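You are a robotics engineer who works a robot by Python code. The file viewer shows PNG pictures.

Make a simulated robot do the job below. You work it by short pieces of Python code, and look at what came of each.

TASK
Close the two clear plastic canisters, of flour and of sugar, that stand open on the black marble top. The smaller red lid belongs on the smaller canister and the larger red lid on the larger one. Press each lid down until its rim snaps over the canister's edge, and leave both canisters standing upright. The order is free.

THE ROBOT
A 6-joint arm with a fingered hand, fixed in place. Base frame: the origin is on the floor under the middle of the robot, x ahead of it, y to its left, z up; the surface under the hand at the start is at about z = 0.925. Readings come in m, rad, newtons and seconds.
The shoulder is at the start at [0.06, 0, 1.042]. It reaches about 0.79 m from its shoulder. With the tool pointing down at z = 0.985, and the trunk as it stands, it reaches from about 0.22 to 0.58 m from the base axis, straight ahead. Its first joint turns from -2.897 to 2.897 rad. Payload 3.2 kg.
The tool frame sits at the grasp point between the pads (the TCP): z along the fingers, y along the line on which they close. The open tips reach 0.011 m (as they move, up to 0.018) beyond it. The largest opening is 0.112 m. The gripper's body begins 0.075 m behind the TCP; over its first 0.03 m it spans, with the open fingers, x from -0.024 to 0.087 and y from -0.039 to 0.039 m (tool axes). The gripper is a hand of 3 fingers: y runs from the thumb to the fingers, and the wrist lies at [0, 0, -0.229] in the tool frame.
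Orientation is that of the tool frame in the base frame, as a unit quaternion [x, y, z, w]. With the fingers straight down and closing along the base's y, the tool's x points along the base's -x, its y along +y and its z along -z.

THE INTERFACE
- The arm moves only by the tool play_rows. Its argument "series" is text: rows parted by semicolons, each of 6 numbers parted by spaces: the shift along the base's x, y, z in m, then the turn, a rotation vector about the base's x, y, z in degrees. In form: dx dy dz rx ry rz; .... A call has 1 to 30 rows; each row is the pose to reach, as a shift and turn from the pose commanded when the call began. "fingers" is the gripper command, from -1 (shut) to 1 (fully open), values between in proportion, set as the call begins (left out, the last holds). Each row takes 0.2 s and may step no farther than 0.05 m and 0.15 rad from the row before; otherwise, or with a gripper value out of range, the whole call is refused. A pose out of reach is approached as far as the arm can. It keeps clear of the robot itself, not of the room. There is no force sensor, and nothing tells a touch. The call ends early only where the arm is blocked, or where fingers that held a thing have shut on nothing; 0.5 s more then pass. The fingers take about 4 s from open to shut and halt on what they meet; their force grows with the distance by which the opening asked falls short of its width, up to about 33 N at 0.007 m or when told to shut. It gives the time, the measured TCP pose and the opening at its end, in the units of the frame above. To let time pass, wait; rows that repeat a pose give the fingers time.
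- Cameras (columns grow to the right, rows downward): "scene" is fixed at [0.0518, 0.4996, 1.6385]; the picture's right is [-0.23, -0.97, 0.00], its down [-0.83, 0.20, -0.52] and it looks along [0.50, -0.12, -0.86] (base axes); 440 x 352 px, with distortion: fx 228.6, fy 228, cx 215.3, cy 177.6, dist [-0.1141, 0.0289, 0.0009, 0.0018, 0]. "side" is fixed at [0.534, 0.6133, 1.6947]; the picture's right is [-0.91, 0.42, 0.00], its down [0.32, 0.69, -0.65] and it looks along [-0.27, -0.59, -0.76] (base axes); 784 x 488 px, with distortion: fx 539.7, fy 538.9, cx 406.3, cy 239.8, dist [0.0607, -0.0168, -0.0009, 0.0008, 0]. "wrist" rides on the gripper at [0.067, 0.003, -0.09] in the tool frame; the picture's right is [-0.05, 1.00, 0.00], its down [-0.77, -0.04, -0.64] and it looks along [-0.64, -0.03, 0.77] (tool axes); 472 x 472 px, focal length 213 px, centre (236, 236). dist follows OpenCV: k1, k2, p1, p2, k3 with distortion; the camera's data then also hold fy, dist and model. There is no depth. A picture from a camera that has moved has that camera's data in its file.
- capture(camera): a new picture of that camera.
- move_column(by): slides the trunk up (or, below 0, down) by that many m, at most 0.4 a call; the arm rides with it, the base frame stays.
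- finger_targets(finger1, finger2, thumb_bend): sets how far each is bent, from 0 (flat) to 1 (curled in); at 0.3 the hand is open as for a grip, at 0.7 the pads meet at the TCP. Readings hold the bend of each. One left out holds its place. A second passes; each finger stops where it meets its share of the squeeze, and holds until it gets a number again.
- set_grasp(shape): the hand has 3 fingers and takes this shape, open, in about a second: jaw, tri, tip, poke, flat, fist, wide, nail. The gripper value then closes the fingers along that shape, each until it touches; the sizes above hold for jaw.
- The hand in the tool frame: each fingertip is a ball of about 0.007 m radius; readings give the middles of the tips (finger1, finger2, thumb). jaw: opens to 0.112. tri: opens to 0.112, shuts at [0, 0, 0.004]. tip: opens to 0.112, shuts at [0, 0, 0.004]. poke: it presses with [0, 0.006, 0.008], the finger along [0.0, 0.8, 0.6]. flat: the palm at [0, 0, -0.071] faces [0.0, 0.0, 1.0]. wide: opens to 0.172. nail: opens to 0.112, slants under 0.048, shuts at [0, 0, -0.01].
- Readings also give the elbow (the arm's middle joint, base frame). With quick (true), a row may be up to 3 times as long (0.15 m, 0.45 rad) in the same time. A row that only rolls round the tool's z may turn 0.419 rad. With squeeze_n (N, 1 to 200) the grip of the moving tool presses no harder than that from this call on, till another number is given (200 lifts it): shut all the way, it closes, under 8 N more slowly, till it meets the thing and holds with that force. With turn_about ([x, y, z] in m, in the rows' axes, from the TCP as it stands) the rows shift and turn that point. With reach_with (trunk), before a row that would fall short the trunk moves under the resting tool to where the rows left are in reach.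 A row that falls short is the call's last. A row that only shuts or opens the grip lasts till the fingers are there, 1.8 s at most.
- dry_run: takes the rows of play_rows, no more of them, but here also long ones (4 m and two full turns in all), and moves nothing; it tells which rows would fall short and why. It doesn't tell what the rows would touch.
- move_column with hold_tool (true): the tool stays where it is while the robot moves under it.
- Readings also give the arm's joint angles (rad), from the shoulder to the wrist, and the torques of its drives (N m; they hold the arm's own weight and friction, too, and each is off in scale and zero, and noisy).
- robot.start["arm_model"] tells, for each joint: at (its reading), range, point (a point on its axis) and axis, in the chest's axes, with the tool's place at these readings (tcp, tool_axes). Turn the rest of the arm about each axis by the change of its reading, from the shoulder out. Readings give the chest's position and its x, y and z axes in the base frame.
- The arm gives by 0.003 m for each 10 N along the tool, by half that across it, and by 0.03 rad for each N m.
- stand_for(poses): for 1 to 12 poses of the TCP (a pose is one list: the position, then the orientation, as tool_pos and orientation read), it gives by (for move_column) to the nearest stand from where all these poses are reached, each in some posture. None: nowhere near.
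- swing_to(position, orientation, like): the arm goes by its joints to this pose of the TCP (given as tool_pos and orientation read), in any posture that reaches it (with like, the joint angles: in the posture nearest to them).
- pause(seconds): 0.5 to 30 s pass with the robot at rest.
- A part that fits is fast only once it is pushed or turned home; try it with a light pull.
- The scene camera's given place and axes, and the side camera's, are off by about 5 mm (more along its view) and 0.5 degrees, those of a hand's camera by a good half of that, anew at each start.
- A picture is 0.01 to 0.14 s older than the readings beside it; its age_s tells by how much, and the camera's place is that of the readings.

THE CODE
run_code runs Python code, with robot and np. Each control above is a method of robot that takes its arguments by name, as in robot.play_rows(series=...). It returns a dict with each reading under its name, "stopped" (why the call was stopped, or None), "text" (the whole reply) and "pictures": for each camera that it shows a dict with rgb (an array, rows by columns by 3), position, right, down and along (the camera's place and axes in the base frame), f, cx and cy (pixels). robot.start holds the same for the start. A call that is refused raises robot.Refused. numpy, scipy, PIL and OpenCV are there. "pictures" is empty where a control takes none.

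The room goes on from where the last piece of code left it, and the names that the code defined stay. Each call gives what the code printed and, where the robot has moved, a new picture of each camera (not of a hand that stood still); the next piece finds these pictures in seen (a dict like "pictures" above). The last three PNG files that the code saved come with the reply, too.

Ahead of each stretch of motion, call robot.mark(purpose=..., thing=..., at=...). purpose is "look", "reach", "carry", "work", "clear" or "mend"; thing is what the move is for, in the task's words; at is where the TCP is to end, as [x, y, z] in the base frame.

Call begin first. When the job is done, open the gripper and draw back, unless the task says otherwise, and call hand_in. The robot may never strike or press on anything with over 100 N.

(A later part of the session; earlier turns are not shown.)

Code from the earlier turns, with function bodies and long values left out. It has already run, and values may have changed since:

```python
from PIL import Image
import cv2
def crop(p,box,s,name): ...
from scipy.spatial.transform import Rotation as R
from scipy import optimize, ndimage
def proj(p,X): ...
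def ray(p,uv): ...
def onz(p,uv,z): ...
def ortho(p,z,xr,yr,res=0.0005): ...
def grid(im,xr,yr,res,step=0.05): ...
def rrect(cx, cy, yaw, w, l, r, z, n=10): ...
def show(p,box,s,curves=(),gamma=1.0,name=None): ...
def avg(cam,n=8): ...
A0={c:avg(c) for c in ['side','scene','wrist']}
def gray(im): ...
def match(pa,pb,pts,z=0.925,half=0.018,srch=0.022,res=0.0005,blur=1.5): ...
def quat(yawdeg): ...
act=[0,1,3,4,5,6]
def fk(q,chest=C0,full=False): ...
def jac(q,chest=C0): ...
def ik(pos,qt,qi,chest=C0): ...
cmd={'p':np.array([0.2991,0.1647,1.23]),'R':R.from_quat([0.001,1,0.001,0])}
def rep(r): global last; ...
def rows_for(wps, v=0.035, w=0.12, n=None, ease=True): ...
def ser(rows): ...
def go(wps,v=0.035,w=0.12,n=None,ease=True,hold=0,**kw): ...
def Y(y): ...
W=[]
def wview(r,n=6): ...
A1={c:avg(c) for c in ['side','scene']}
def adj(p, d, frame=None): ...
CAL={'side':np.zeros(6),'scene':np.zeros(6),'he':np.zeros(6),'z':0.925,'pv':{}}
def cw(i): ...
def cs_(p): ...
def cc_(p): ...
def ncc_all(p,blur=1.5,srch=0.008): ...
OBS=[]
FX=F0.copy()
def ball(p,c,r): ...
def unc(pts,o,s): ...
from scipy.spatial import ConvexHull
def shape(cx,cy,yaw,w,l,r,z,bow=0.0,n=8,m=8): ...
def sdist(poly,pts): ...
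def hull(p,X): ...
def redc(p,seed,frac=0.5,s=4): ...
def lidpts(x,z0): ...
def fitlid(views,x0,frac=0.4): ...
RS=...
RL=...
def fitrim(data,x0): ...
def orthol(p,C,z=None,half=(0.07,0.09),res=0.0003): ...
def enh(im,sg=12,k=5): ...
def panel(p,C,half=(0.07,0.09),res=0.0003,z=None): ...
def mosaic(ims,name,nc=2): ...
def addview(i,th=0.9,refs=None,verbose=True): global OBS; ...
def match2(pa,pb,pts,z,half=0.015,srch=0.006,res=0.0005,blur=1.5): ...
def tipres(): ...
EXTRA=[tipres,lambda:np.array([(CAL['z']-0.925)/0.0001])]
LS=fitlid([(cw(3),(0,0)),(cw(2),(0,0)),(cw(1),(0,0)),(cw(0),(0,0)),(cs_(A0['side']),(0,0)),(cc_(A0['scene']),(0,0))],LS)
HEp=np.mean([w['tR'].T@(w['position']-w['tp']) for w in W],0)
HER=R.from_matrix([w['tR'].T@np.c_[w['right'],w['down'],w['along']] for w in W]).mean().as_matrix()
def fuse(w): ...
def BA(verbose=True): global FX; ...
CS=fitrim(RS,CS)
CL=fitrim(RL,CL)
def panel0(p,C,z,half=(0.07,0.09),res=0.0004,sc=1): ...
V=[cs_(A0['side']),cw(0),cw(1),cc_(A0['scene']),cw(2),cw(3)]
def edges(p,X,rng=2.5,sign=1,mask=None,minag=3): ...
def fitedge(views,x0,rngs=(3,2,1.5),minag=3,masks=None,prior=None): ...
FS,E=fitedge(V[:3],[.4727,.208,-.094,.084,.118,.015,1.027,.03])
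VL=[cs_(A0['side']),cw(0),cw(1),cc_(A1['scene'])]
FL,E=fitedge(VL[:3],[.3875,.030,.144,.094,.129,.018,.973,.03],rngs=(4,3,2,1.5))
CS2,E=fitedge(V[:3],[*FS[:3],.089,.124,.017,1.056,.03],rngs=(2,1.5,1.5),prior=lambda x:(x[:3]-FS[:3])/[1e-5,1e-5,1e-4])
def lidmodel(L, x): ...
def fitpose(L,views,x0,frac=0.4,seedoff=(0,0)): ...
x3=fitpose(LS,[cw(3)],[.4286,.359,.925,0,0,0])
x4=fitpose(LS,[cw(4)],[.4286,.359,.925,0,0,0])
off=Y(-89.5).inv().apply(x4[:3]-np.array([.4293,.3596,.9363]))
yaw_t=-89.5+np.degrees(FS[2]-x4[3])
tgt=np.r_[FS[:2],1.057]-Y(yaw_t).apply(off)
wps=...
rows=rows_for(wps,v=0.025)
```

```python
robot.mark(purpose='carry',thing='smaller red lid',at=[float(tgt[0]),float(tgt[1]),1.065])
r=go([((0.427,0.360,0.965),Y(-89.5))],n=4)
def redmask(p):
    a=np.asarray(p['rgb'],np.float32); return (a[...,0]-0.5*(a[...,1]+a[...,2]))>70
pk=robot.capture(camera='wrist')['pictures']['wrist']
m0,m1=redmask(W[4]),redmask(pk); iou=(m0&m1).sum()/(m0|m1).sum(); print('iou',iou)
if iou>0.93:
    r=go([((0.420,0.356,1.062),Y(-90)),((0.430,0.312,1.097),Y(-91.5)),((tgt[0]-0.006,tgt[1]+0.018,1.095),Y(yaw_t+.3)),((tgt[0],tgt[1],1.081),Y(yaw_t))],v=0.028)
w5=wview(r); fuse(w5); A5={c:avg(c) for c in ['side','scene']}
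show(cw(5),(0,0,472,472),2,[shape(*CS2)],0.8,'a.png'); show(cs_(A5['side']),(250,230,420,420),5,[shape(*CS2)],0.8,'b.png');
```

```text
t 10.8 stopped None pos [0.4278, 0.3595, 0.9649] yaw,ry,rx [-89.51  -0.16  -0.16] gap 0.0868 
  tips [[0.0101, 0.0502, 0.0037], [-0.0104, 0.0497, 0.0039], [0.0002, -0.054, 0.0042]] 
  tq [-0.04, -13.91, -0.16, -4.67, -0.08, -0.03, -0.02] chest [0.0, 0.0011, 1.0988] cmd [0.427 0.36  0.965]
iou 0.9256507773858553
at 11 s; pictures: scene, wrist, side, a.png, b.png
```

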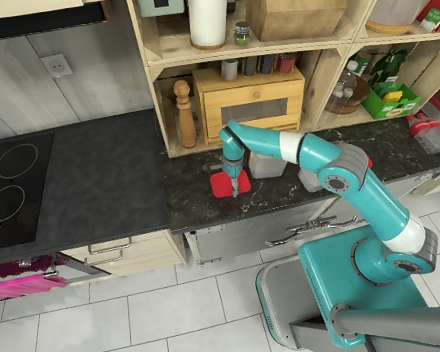

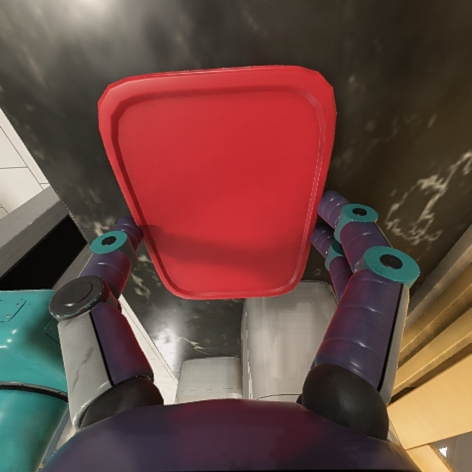

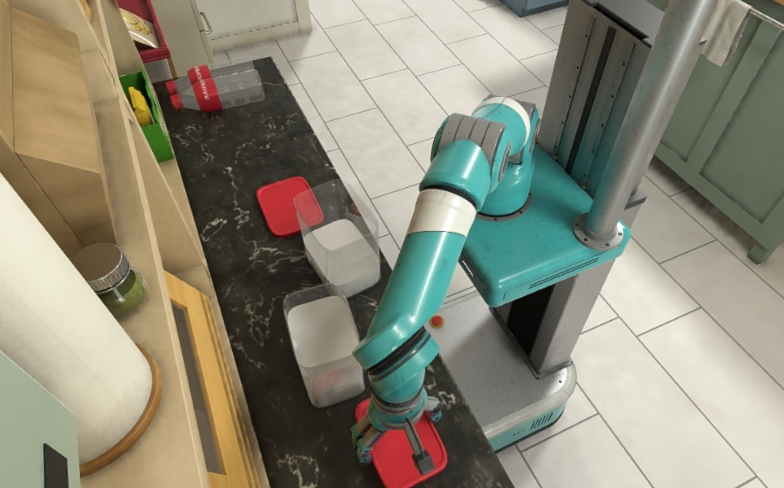

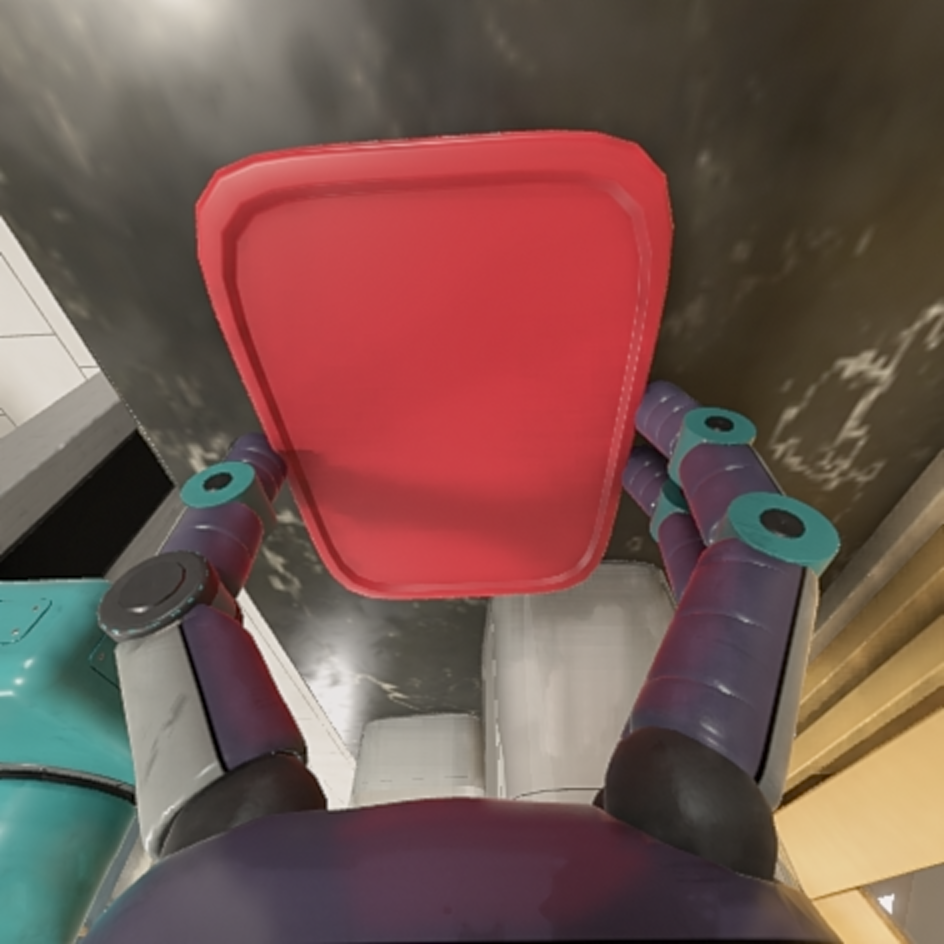

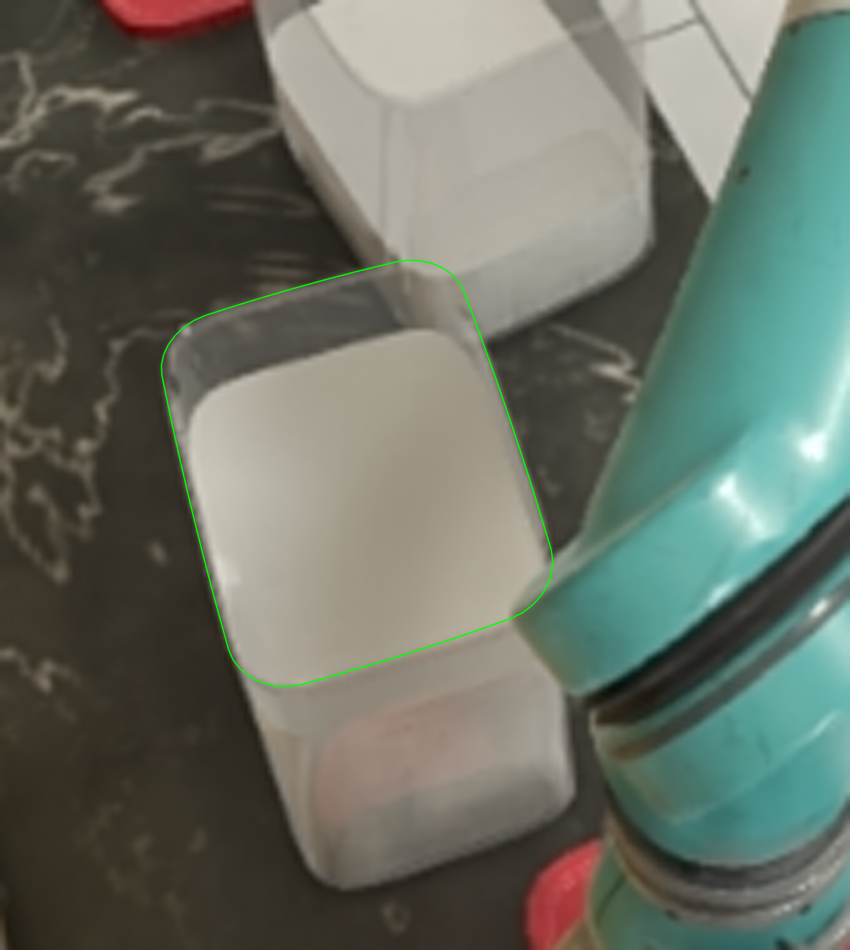

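```python
r=go([((0.420,0.356,1.062),Y(-90)),((0.430,0.312,1.097),Y(-91.5)),((tgt[0]-0.006,tgt[1]+0.018,1.095),Y(yaw_t+.3)),((tgt[0],tgt[1],1.081),Y(yaw_t))],v=0.028)
w6=wview(r); fuse(w6); A6={c:avg(c) for c in ['side','scene']}
addview(5,0.85,verbose=False);addview(6,0.85);BA()
V=[cs_(A0['side']),cw(0),cw(1),cc_(A0['scene'])]
FS,E=fitedge(V[:3],FS)
x6=fitpose(LS,[cw(6)],[.474,.2075,1.07,-.09,0,0])
x6b=fitpose(LS,[cw(6),cs_(A6['side'])],x6,seedoff=(0.03,0.045))
show(cw(6),(0,0,472,472),2,[shape(*CS2)],0.8,'a.png'); show(cs_(A6['side']),(250,230,420,420),5,[shape(*CS2),lidmodel(LS,x6)[:64]],0.8,'b.png');
```

```text
t 13.8 stopped None pos [0.4778, 0.2078, 1.0818] yaw,ry,rx [-95.27   0.16   0.01] gap 0.0868 
  tips [[0.0101, 0.0502, 0.0037], [-0.0104, 0.0497, 0.0039], [0.0002, -0.054, 0.0042]] 
  tq [-0.07, -12.76, -0.08, -4.8, -0.07, -0.01, -0.01] chest [0.0, 0.0011, 1.0988] cmd [0.4768 0.2074 1.081 ]
1 [ 0.338   0.2693 -0.0007 -0.0006  0.9323]
5 [ 0.3557  0.299  -0.0008 -0.0007  0.9506]
14 [ 0.519  -0.1678 -0.0008 -0.0015  0.9534]
15 [ 0.5683 -0.1632 -0.0006 -0.0015  0.946 ]
17 [ 0.5434 -0.3745 -0.0002 -0.0047  0.8591]
21 [ 0.5238 -0.2169 -0.0007 -0.0022  0.9584]
23 [ 0.5735 -0.0104 -0.0005 -0.0007  0.8965]
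side 24 rms px 0.039
0 14 rms px 0.054
1 14 rms px 0.051
scene 12 rms px 0.085
2 6 rms px 0.041
3 4 rms px 0.133
4 2 rms px 0.062
5 4 rms px 0.064
6 7 rms px 0.066
he [-0.0008  0.0016  0.0047 -0.0104 -0.0006  0.0041]
0 [-0.     -0.     -0.0001  0.0005 -0.0001  0.0001]
1 [ 0.0001 -0.0001  0.0001 -0.0005 -0.0002  0.0001]
2 [ 0.0001  0.     -0.     -0.0007  0.0001 -0.0008]
3 [-0.0004  0.0001 -0.0006  0.0005  0.0005 -0.0001]
4 [-0.     -0.0002  0.0002 -0.0002 -0.0001 -0.0004]
5 [ 0.      0.0002  0.0001 -0.0003  0.0002  0.0008]
6 [ 0.0002  0.     -0.      0.0014 -0.0009 -0.0003]
[ 0.4737  0.2074 -0.0934  0.0862  0.12    0.017   1.0249  0.0301] yaw -5.35 [77, 70, 44] 0.12
lid [0.4748 0.2079 1.0701] [-5.3  0.3 -0.4] 0.56
lid [0.4748 0.2079 1.07  ] [-5.25  0.23 -0.26] 0.62
at 14 s; pictures: scene, wrist, side, a.png, b.png
```

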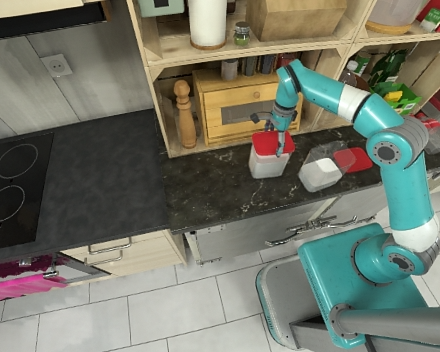

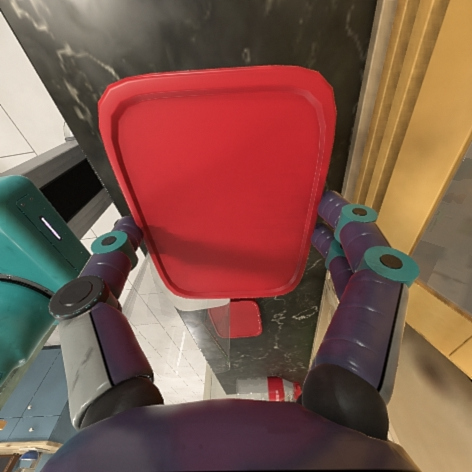

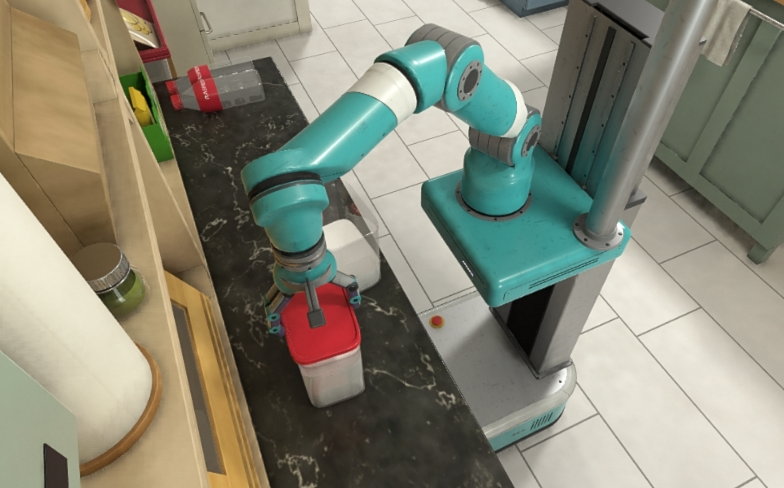

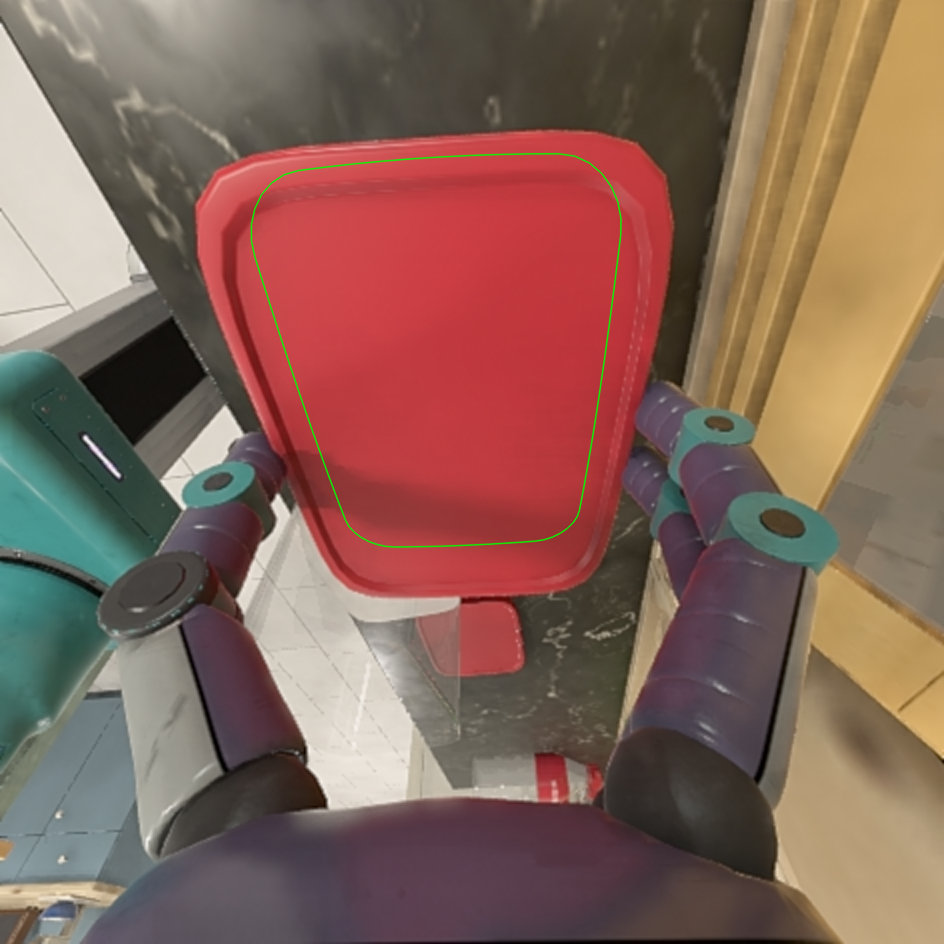

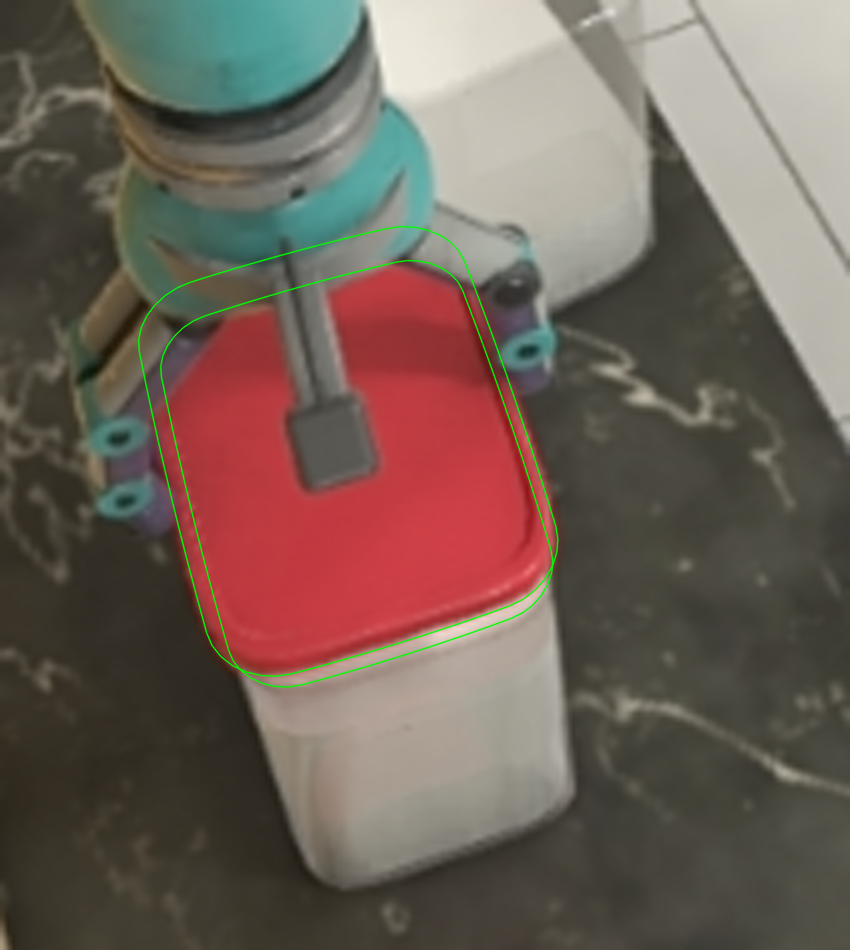

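```python
c=cmd['p']+[-0.0011,-0.0005,0]
r=go([((c[0],c[1],1.074),Y(yaw_t)),((c[0],c[1],1.0635),Y(yaw_t))],n=5)
w7=wview(r); fuse(w7); A7={c:avg(c) for c in ['side','scene']}
addview(7,0.85,verbose=False);BA(False)
x7=fitpose(LS,[cw(7)],[.474,.2075,1.055,-.09,0,0])
show(cs_(A7['side']),(250,230,420,420),5,[],0.8,'b.png'); show(cc_(A7['scene']),(235,110,315,190),10,[],0.8,'a.png');
```

```text
t 15.0 stopped None pos [0.4753, 0.2069, 1.0648] yaw,ry,rx [-95.27   0.08  -0.08] gap 0.0868 
  tips [[0.0101, 0.0502, 0.0037], [-0.0104, 0.0497, 0.0039], [0.0002, -0.054, 0.0042]] 
  tq [-0.51, -12.35, -0.16, -4.76, -0.03, -0.09, 0.05] chest [0.0001, 0.0011, 1.0988] cmd [0.4757 0.2069 1.0635]
lid [0.4729 0.2076 1.0538] [-5.34  0.23 -0.53] 0.43
at 15 s; pictures: scene, wrist, side, b.png, a.png
```

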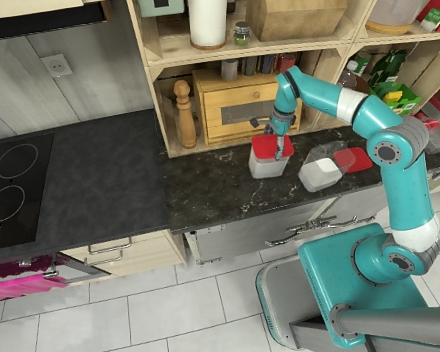

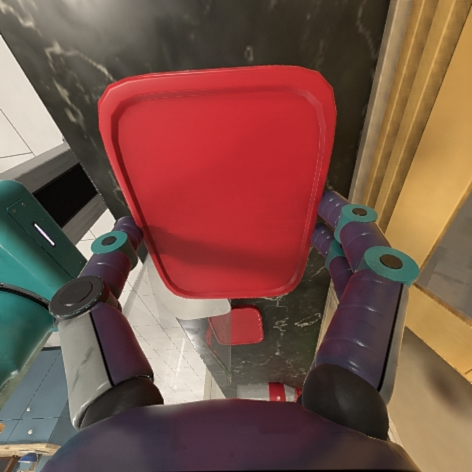

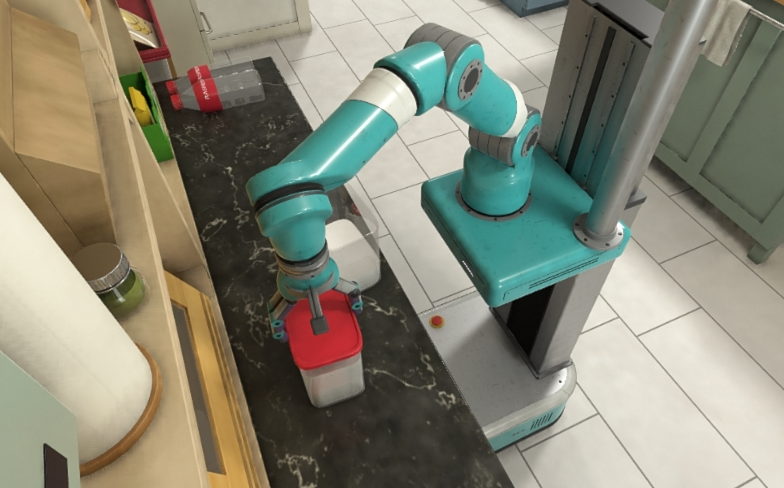

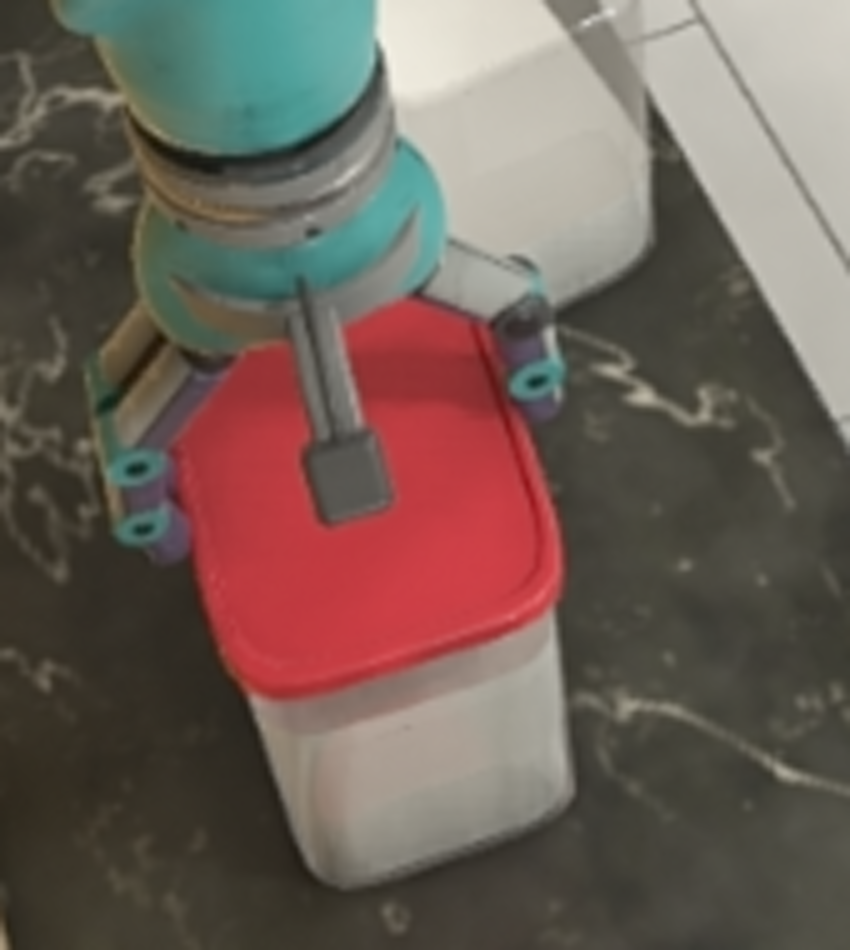

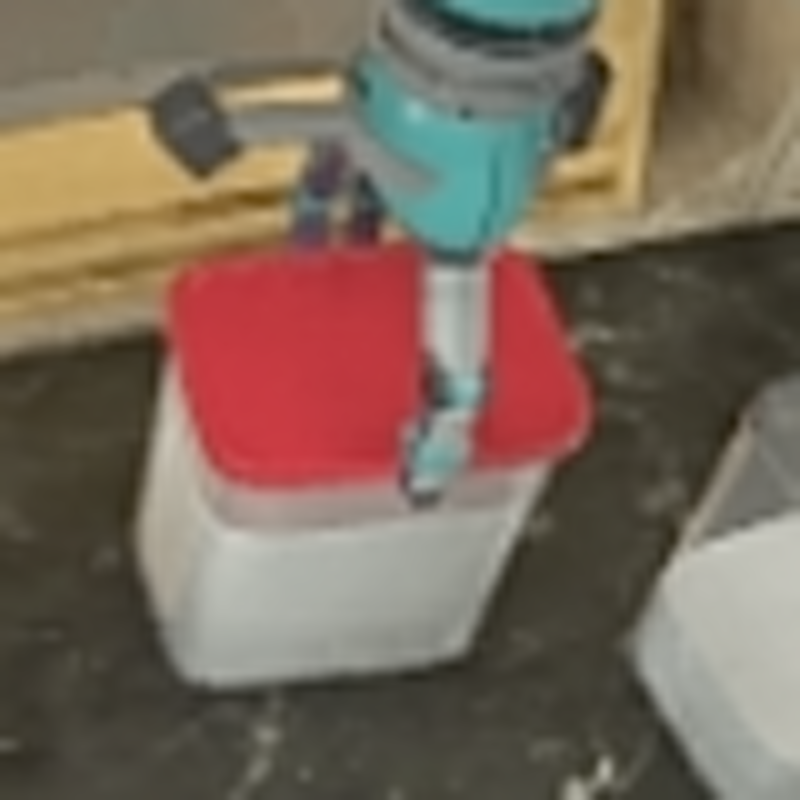

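```python
r=go([((c[0]+0.0004,c[1],1.0603),Y(yaw_t))],n=2)
w8=wview(r); fuse(w8); A8={c_:avg(c_) for c_ in ['side','scene']}
addview(8,0.85,verbose=False);BA(False)
x8=fitpose(LS,[cw(8)],x7)
```

```text
t 15.7 stopped None pos [0.4766, 0.2067, 1.0631] yaw,ry,rx [-95.43  -0.08   0.08] gap 0.0865 
  tips [[0.01, 0.0493, 0.0038], [-0.0097, 0.0492, 0.004], [0.0006, -0.0541, 0.0032]] 
  tq [0.62, -10.45, -0.11, -3.68, -0.32, -0.2, -0.01] chest [-0.0003, 0.0011, 1.0989] cmd [0.4761 0.2069 1.0603]
lid [0.4737 0.2072 1.0525] [-5.37  0.07 -0.37] 0.42
at 16 s; pictures: scene, wrist, side
```

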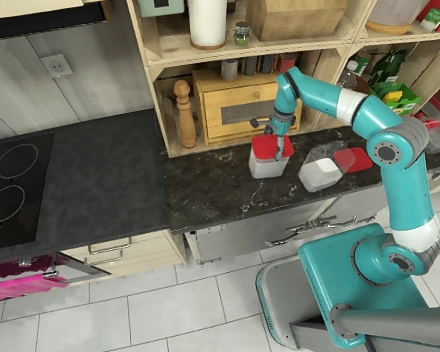

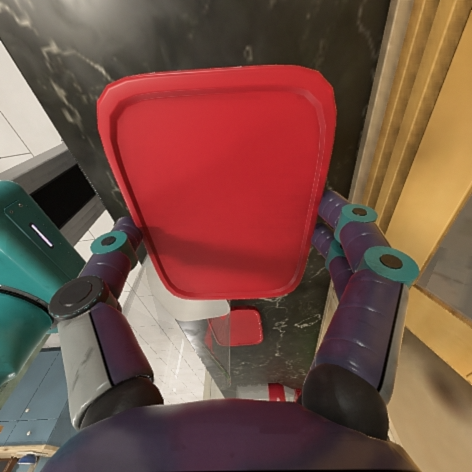

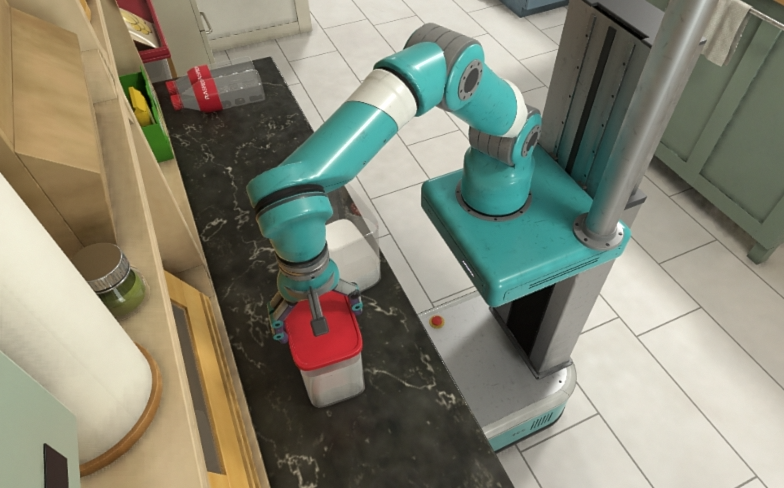

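```python
robot.mark(purpose='clear',thing='smaller red lid',at=[0.474,0.2073,1.083])
r=go([((cmd['p'][0],cmd['p'][1],1.0625),Y(yaw_t))],n=3,fingers=0.85)
r=go([((cmd['p'][0]-0.001,0.2071,1.083),Y(yaw_t))],n=3)
w9=wview(r); fuse(w9); A9={c_:avg(c_) for c_ in ['side','scene']}
addview(9,0.85,verbose=False);BA(False)
x9=fitpose(LS,[cw(9)],x7)
```

```text
t 17.4 stopped None pos [0.4765, 0.2064, 1.0635] yaw,ry,rx [-95.43   0.08   0.08] gap 0.103 
  tips [[0.0104, 0.0593, 0.0039], [-0.0104, 0.059, 0.0039], [0.0, -0.0607, 0.0034]] 
  tq [-0.65, -11.99, -0.18, -4.81, -0.06, -0.05, 0.0] chest [0.0001, 0.0011, 1.0988] cmd [0.4761 0.2069 1.0625]
t 18.3 stopped None pos [0.4758, 0.2057, 1.0842] yaw,ry,rx [-95.43   0.08   0.08] gap 0.103 
  tips [[0.0104, 0.0593, 0.0039], [-0.0104, 0.059, 0.0039], [0.0, -0.0607, 0.0034]] 
  tq [-0.06, -11.88, -0.05, -4.68, -0.06, -0.04, -0.02] chest [0.0, 0.0011, 1.0988] cmd [0.4751 0.2071 1.083 ]
lid [0.4736 0.2074 1.0529] [-5.28 -0.05 -0.52] 0.28
at 18 s; pictures: scene, wrist, side
```

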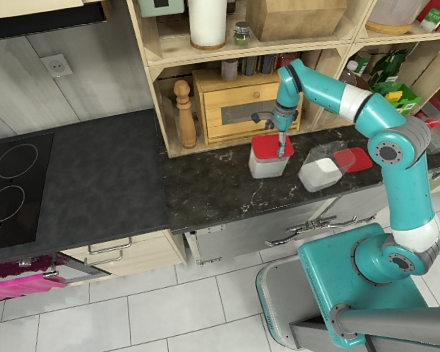

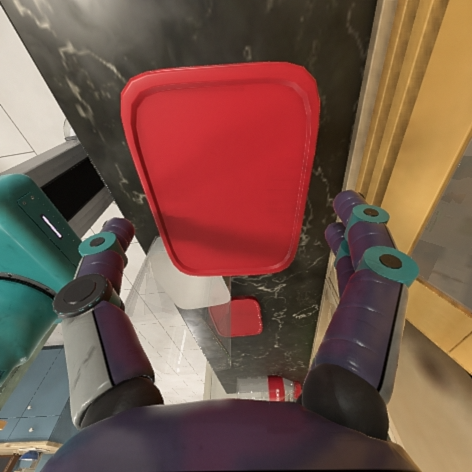

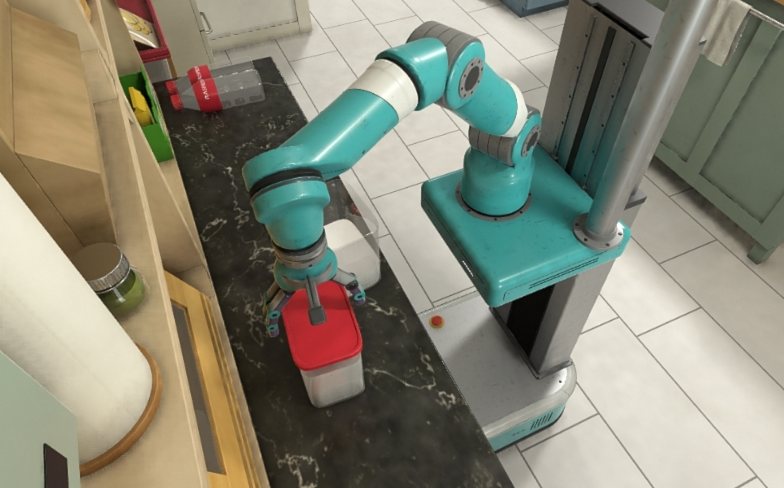

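```python
robot.mark(purpose='work',thing='smaller red lid',at=[0.4737,0.2074,1.068])
r=go([((0.4732,0.2081,1.080),Y(yaw_t))],n=17,fingers=-1,squeeze_n=200)
```

```text
t 26.0 stopped None pos [0.4721, 0.2075, 1.0825] yaw,ry,rx [-95.43   0.08   0.08] gap 0.0001 
  tips [[0.0096, -0.0062, 0.0011], [-0.0101, -0.006, 0.001], [0.0002, 0.0014, -0.0032]] 
  tq [0.22, -11.88, -0.09, -4.69, -0.09, 0.0, -0.02] chest [0.0, 0.001, 1.0988] cmd [0.4732 0.2081 1.08  ]
at 26 s; pictures: scene, wrist, side
```

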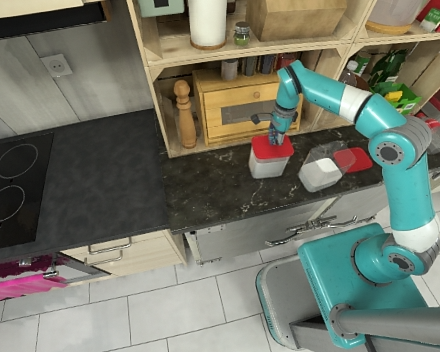

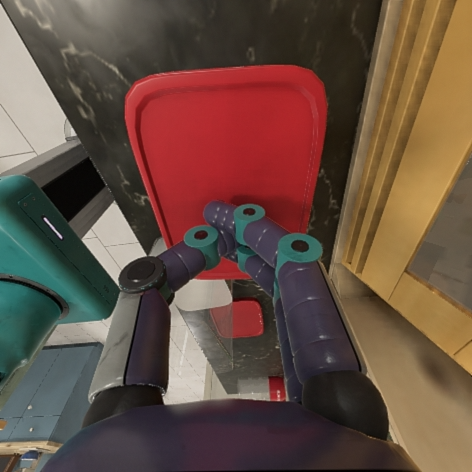

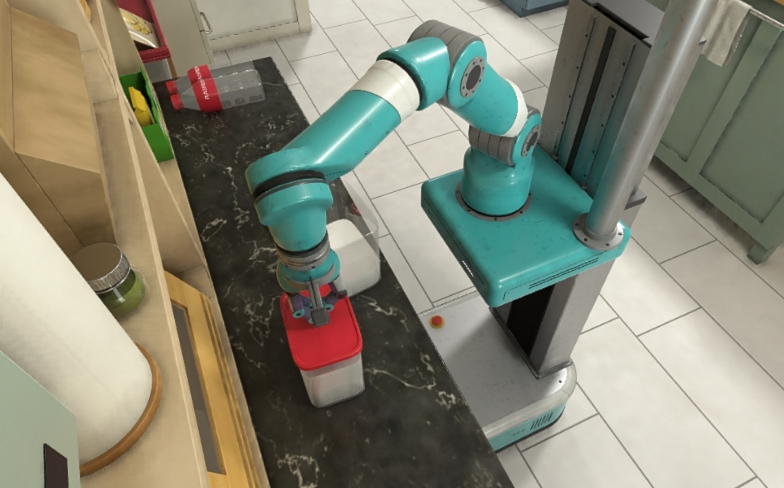

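```python
def fitpose2(L,p,x0,seedoff=(0,0.04),vmax=None):
    c=redc(p,proj(p,[x0[0]+seedoff[0],x0[1]+seedoff[1],x0[2]+.01]),0.4)
    hv=c[ConvexHull(c).vertices]; c=c[np.abs(sdist(hv,c))<1.0]
    f=lambda x: sdist(hull(p,lidmodel(L,x)),c)
    s=optimize.least_squares(f,x0,loss='soft_l1',f_scale=0.5,x_scale=[.001]*3+[.01]*3)
    s=optimize.least_squares(f,s.x,loss='cauchy',f_scale=0.5,x_scale=[.001]*3+[.01]*3)
    print('lid',s.x[:3],np.degrees(s.x[3:]).round(2),np.median(np.abs(s.fun)).round(2),len(c)); return s.x
def force(r,r0):
    J=jac(np.array(r['joint angles']),np.array(r['chest position']))
    dt=(np.array(r['joint torques'])-np.array(r0['joint torques']))[act]
    F=np.linalg.lstsq(-J[:3].T,dt,rcond=None)[0]; print('force on hand',F.round(1)); return F
def look(r,L,x0,**kw):
    w=wview(r,3); fuse(w); i=len(W)-1
    addview(i,0.85,verbose=False);BA(False)
    return fitpose2(L,cw(i),x0,**kw)
rfree=r; sfree=avg('side')
r=go([((0.4787,0.2074,1.070),Y(yaw_t)),((0.4787,0.2074,1.056),Y(yaw_t))],n=7)
force(r,rfree); x=look(r,LS,x9)
sp=avg('side')
Image.fromarray(np.hstack([show(cs_(q),(270,280,380,415),6,[],0.8) for q in (sfree,sp)])).save('a.png')
```

```text
t 28.4 stopped None pos [0.4718, 0.207, 1.0682] yaw,ry,rx [-95.43   0.86   0.61] gap 0.0339 
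  tips [[0.0102, -0.0205, -0.0089], [-0.0096, -0.0214, -0.009], [-0.0005, -0.0254, 0.0009]] 
  tq [2.33, -2.39, -0.16, -0.99, -1.51, -2.76, -0.01] chest [-0.0033, 0.0, 1.0991] cmd [0.4787 0.2074 1.056 ]
force on hand [-10.6   0.3  21.6]
lid [0.5051 0.2165 1.0886] [  6.79 -26.25  -8.84] 0.56 30
at 32 s; pictures: scene, wrist, side, a.png
```

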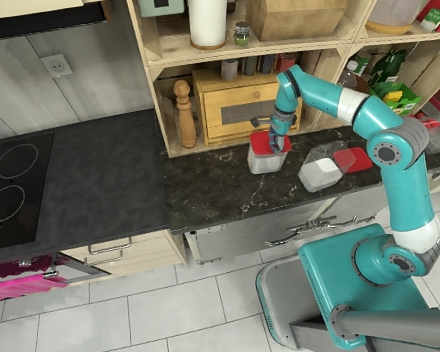

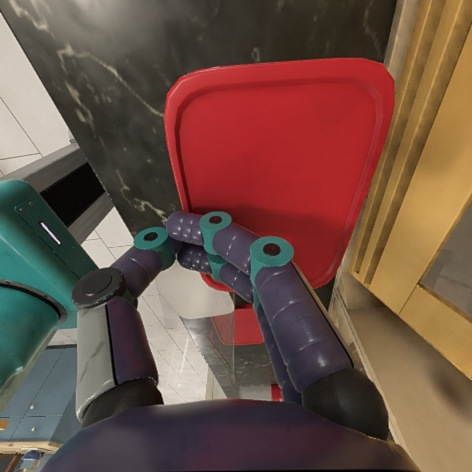

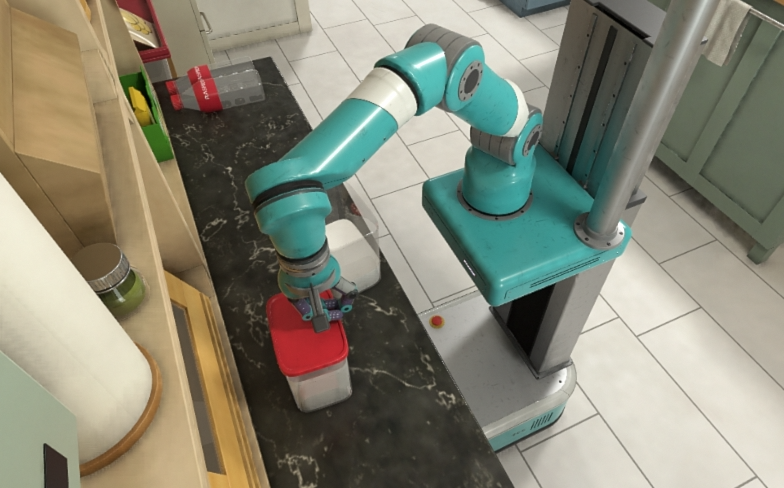

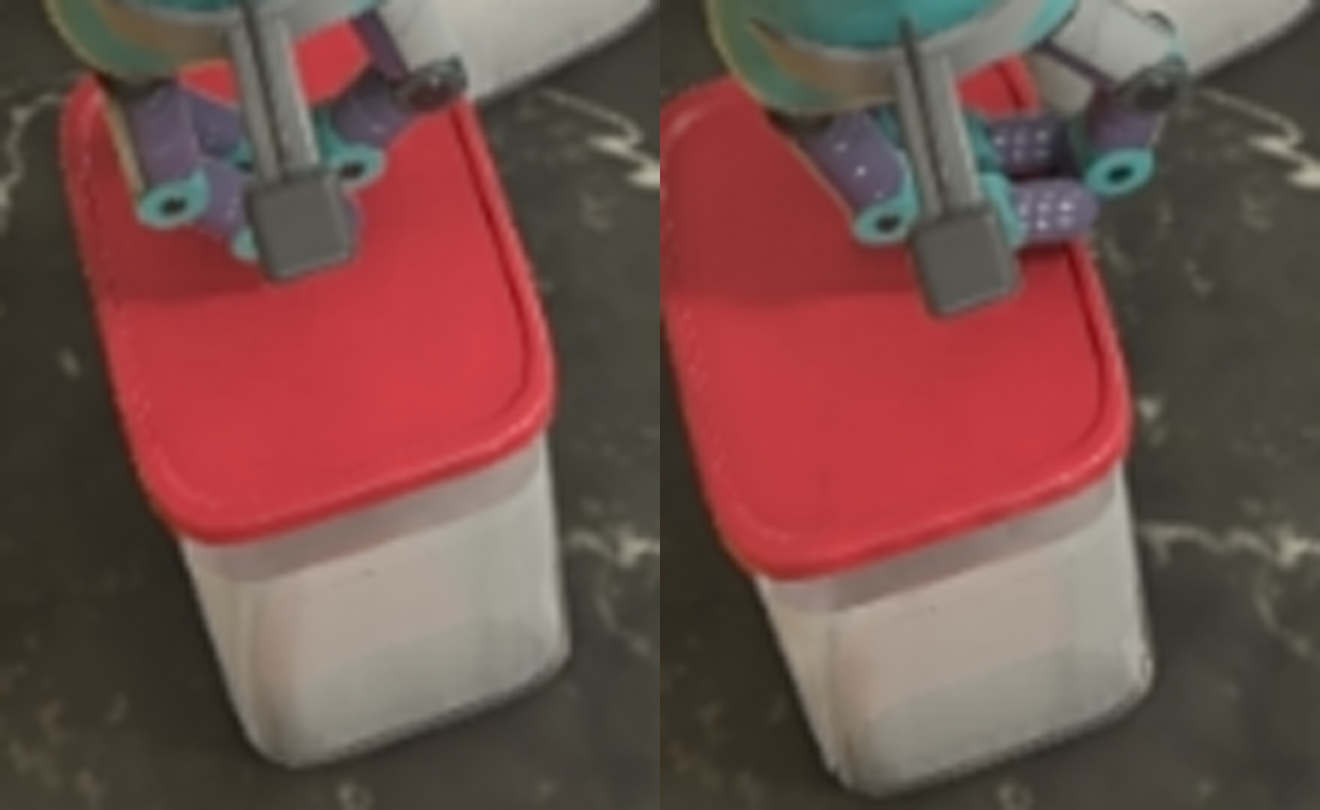

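```python
robot.mark(purpose='mend',thing='smaller red lid',at=[0.475,0.2074,1.086])
r=go([((0.475,0.2074,1.086),Y(yaw_t))],n=3,fingers=0.0)
print(r['text'])
```

```text
t 33.1 stopped None pos [0.4752, 0.2066, 1.0877] yaw,ry,rx [-95.43  -0.01   0.16] gap 0.0552 
  tips [[0.0103, 0.0343, 0.0047], [-0.0101, 0.0333, 0.005], [-0.0004, -0.0357, 0.0027]] 
  tq [-0.44, -12.62, -0.09, -4.38, -0.02, -0.16, 0.06] chest [-0.0006, 0.0008, 1.099] cmd [0.475  0.2074 1.086 ]
time: 33.1
tool_pos: [0.4752, 0.2066, 1.0877]
orientation: [0.74, 0.673, 0.001, -0.001]
finger_gap: 0.0552
shape: jaw
bend: [0.51, 0.51, 0.5]
fingertips: [[0.0103, 0.0343, 0.0047], [-0.0101, 0.0333, 0.005], [-0.0004, -0.0357, 0.0027]]
joint angles: [-0.463, 0.625, 0.0, 1.089, -0.522, 1.716, 0.03]
joint torques: [-0.44, -12.62, -0.09, -4.38, -0.02, -0.16, 0.06]
elbow: [0.2386, 0.0914, 1.3192]
joints allow a turn about the tool's z of: [2.967, -2.967]
trunk travel left (down, up): [-0.585, 0.005]
chest position: [-0.0006, 0.0008, 1.099]
chest axes: [[1.0, -0.0005, 0.0], [0.0005, 1.0, -0.0001], [0.0, 0.0001, 1.0]]
at 33 s; pictures: scene, wrist, side
```

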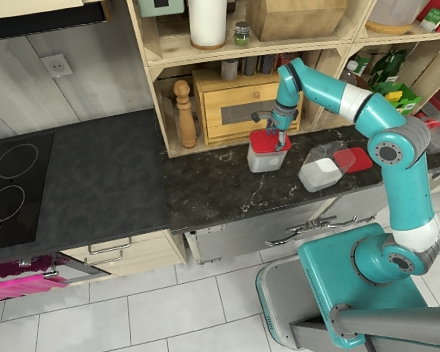

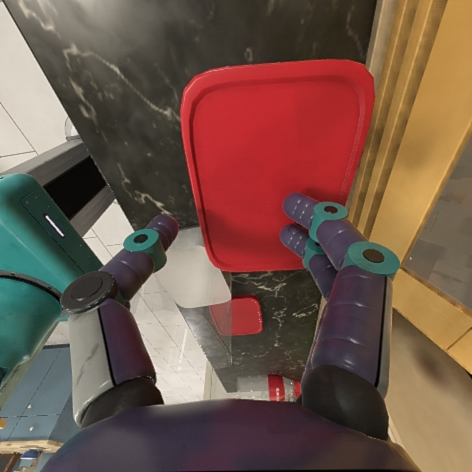

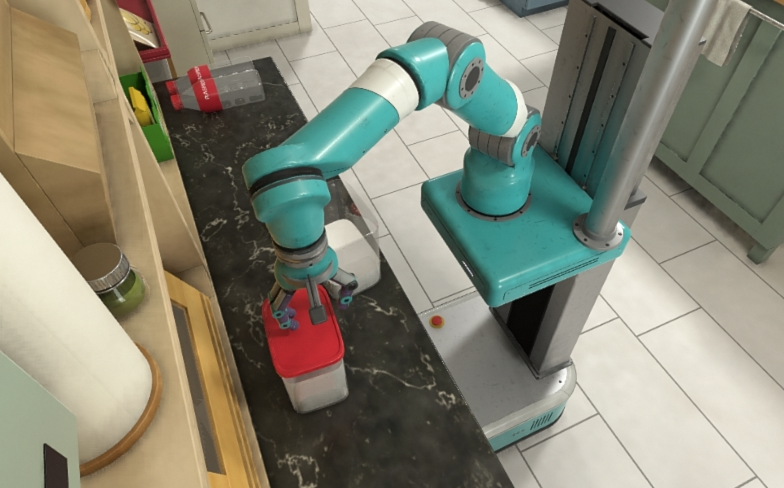

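```python
OBS=[o for o in OBS if o[0]!=10]
x11=look(r,LS,[0.503,0.2075,1.05,-.09,0,0])
A11={c_:avg(c_) for c_ in ['side','scene']}
xs9=fitpose2(LS,cs_(A9['side']),x9,seedoff=(0.03,0.045)); xs11=fitpose2(LS,cs_(A11['side']),x11,seedoff=(0.03,0.045))
fitpose2(LS,cw(9),x9)
Image.fromarray(np.hstack([show(cs_(q),(255,280,370,420),6,[],0.8) for q in (A9['side'],A11['side'])])).save('a.png')
show(cw(11),(0,0,472,472),2,[lidmodel(LS,x11)[64:128]],0.8,'b.png');
```

```text
lid [0.5132 0.2114 1.0836] [  5.68   9.16 -15.14] 2.25 49
lid [0.474  0.2096 1.0527] [-5.28  3.61 -0.19] 0.2 120
lid [0.4991 0.2083 1.0546] [-5.11  1.39  0.42] 0.19 92
lid [0.4736 0.2074 1.0529] [-5.22 -0.06 -0.62] 0.3 151
at 33 s; pictures: a.png, b.png
```

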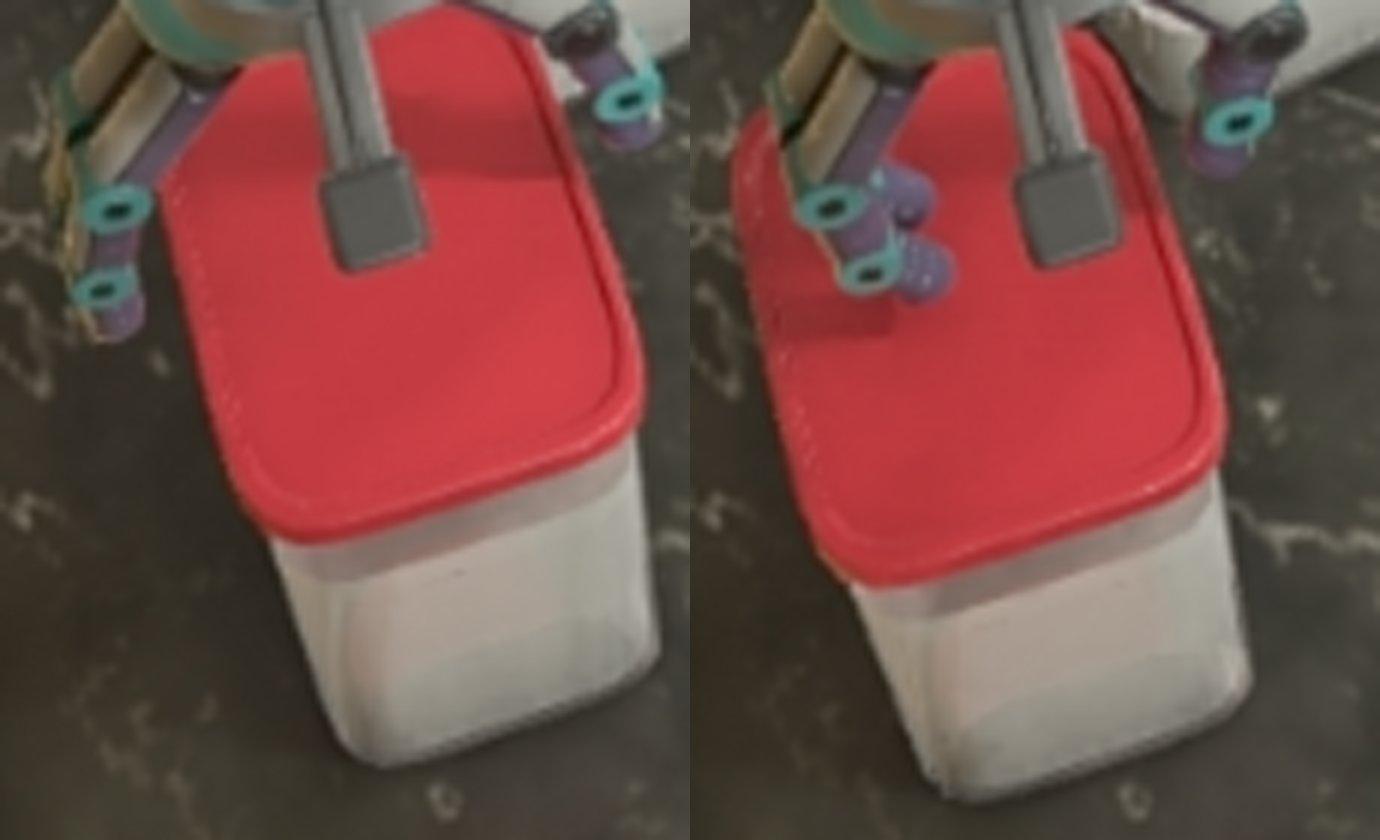

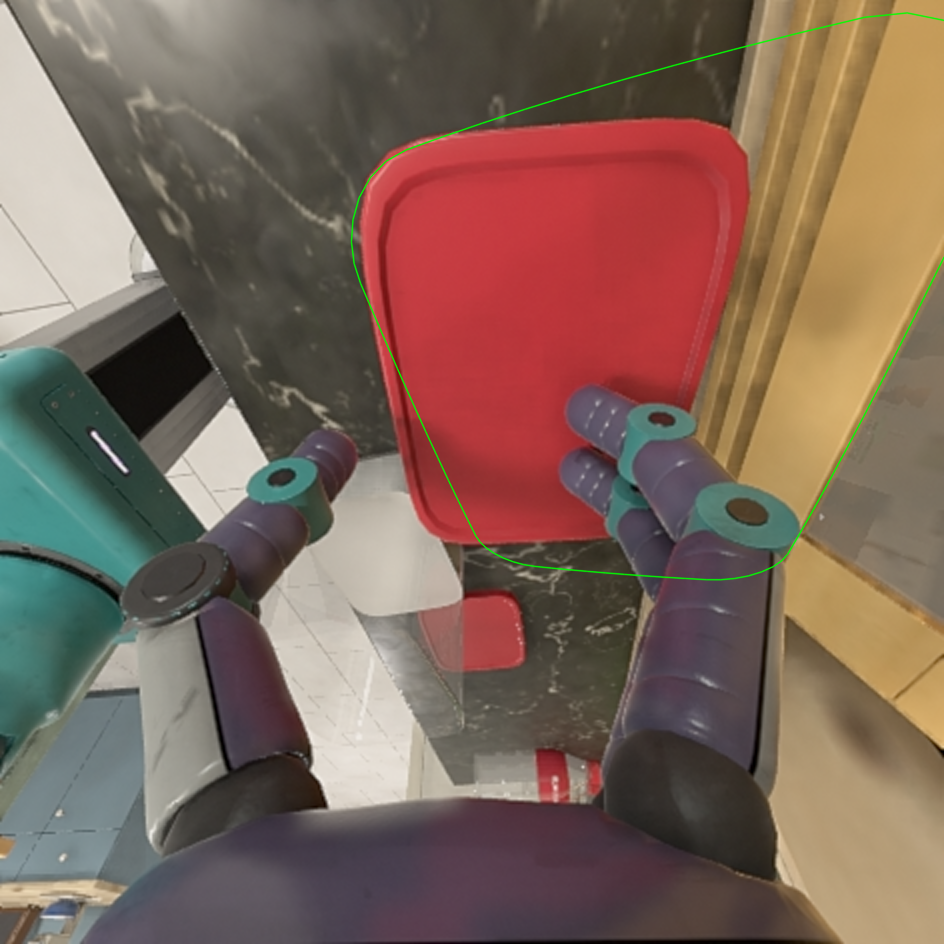

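```python
def redc(p,seed,frac=0.5,s=4):
    a=np.asarray(p['rgb'],np.float32); red=np.maximum(a[...,0]-2*a[...,1]+a[...,2],0)
    u,v=np.round(seed).astype(int); th=frac*np.median(red[max(v-2,0):v+3,u-2:u+3])
    big=cv2.resize(red,None,fx=s,fy=s,interpolation=cv2.INTER_LINEAR)>th
    ok=cv2.resize(((a[...,2]>0.62*a[...,0])&(a[...,2]>a[...,1]+8)&(a[...,0]<140)).astype(np.float32),None,fx=s,fy=s)<0.5
    big=cv2.morphologyEx((big&ok).astype(np.uint8),cv2.MORPH_OPEN,cv2.getStructuringElement(cv2.MORPH_ELLIPSE,(13,13)))
    lab,_=ndimage.label(big); mk=(lab==lab[v*s,u*s]).astype(np.uint8)
    c=max(cv2.findContours(mk,cv2.RETR_EXTERNAL,cv2.CHAIN_APPROX_NONE)[0],key=len)[:,0,:]
    c=(c+0.5)/s-0.5; H,Wd=red.shape
    c=c[(c[:,0]>1)&(c[:,1]>1)&(c[:,0]<Wd-2)&(c[:,1]<H-2)]
    return c[::max(1,len(c)//150)]
x11=fitpose2(LS,cw(11),[0.499,0.2075,1.053,-.09,0,0])
x10=fitpose2(LS,cw(10),[0.495,0.2075,1.053,-.09,0,0])
x9=fitpose2(LS,cw(9),x9); fitpose2(LS,cw(2),x3);fitpose2(LS,cw(3),x3)
show(cw(11),(0,0,472,472),2,[lidmodel(LS,x11)[64:128]],0.8,'b.png');
show(cw(10),(0,0,472,472),2,[lidmodel(LS,x10)[64:128]],0.8,'a.png');
```

```text
lid [0.4991 0.2053 1.0516] [-4.84 -0.07 -0.02] 0.32 125
lid [0.4931 0.2062 1.0519] [-5.28  0.18 -0.09] 0.31 122
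lid [0.4735 0.2073 1.0525] [-5.25  0.03 -0.69] 0.31 159
lid [0.4292 0.3596 0.9249] [-0.07 -0.24  0.24] 0.23 155
lid [0.429  0.3595 0.9246] [0.04 0.11 0.21] 0.37 151
at 33 s; pictures: b.png, a.png
```

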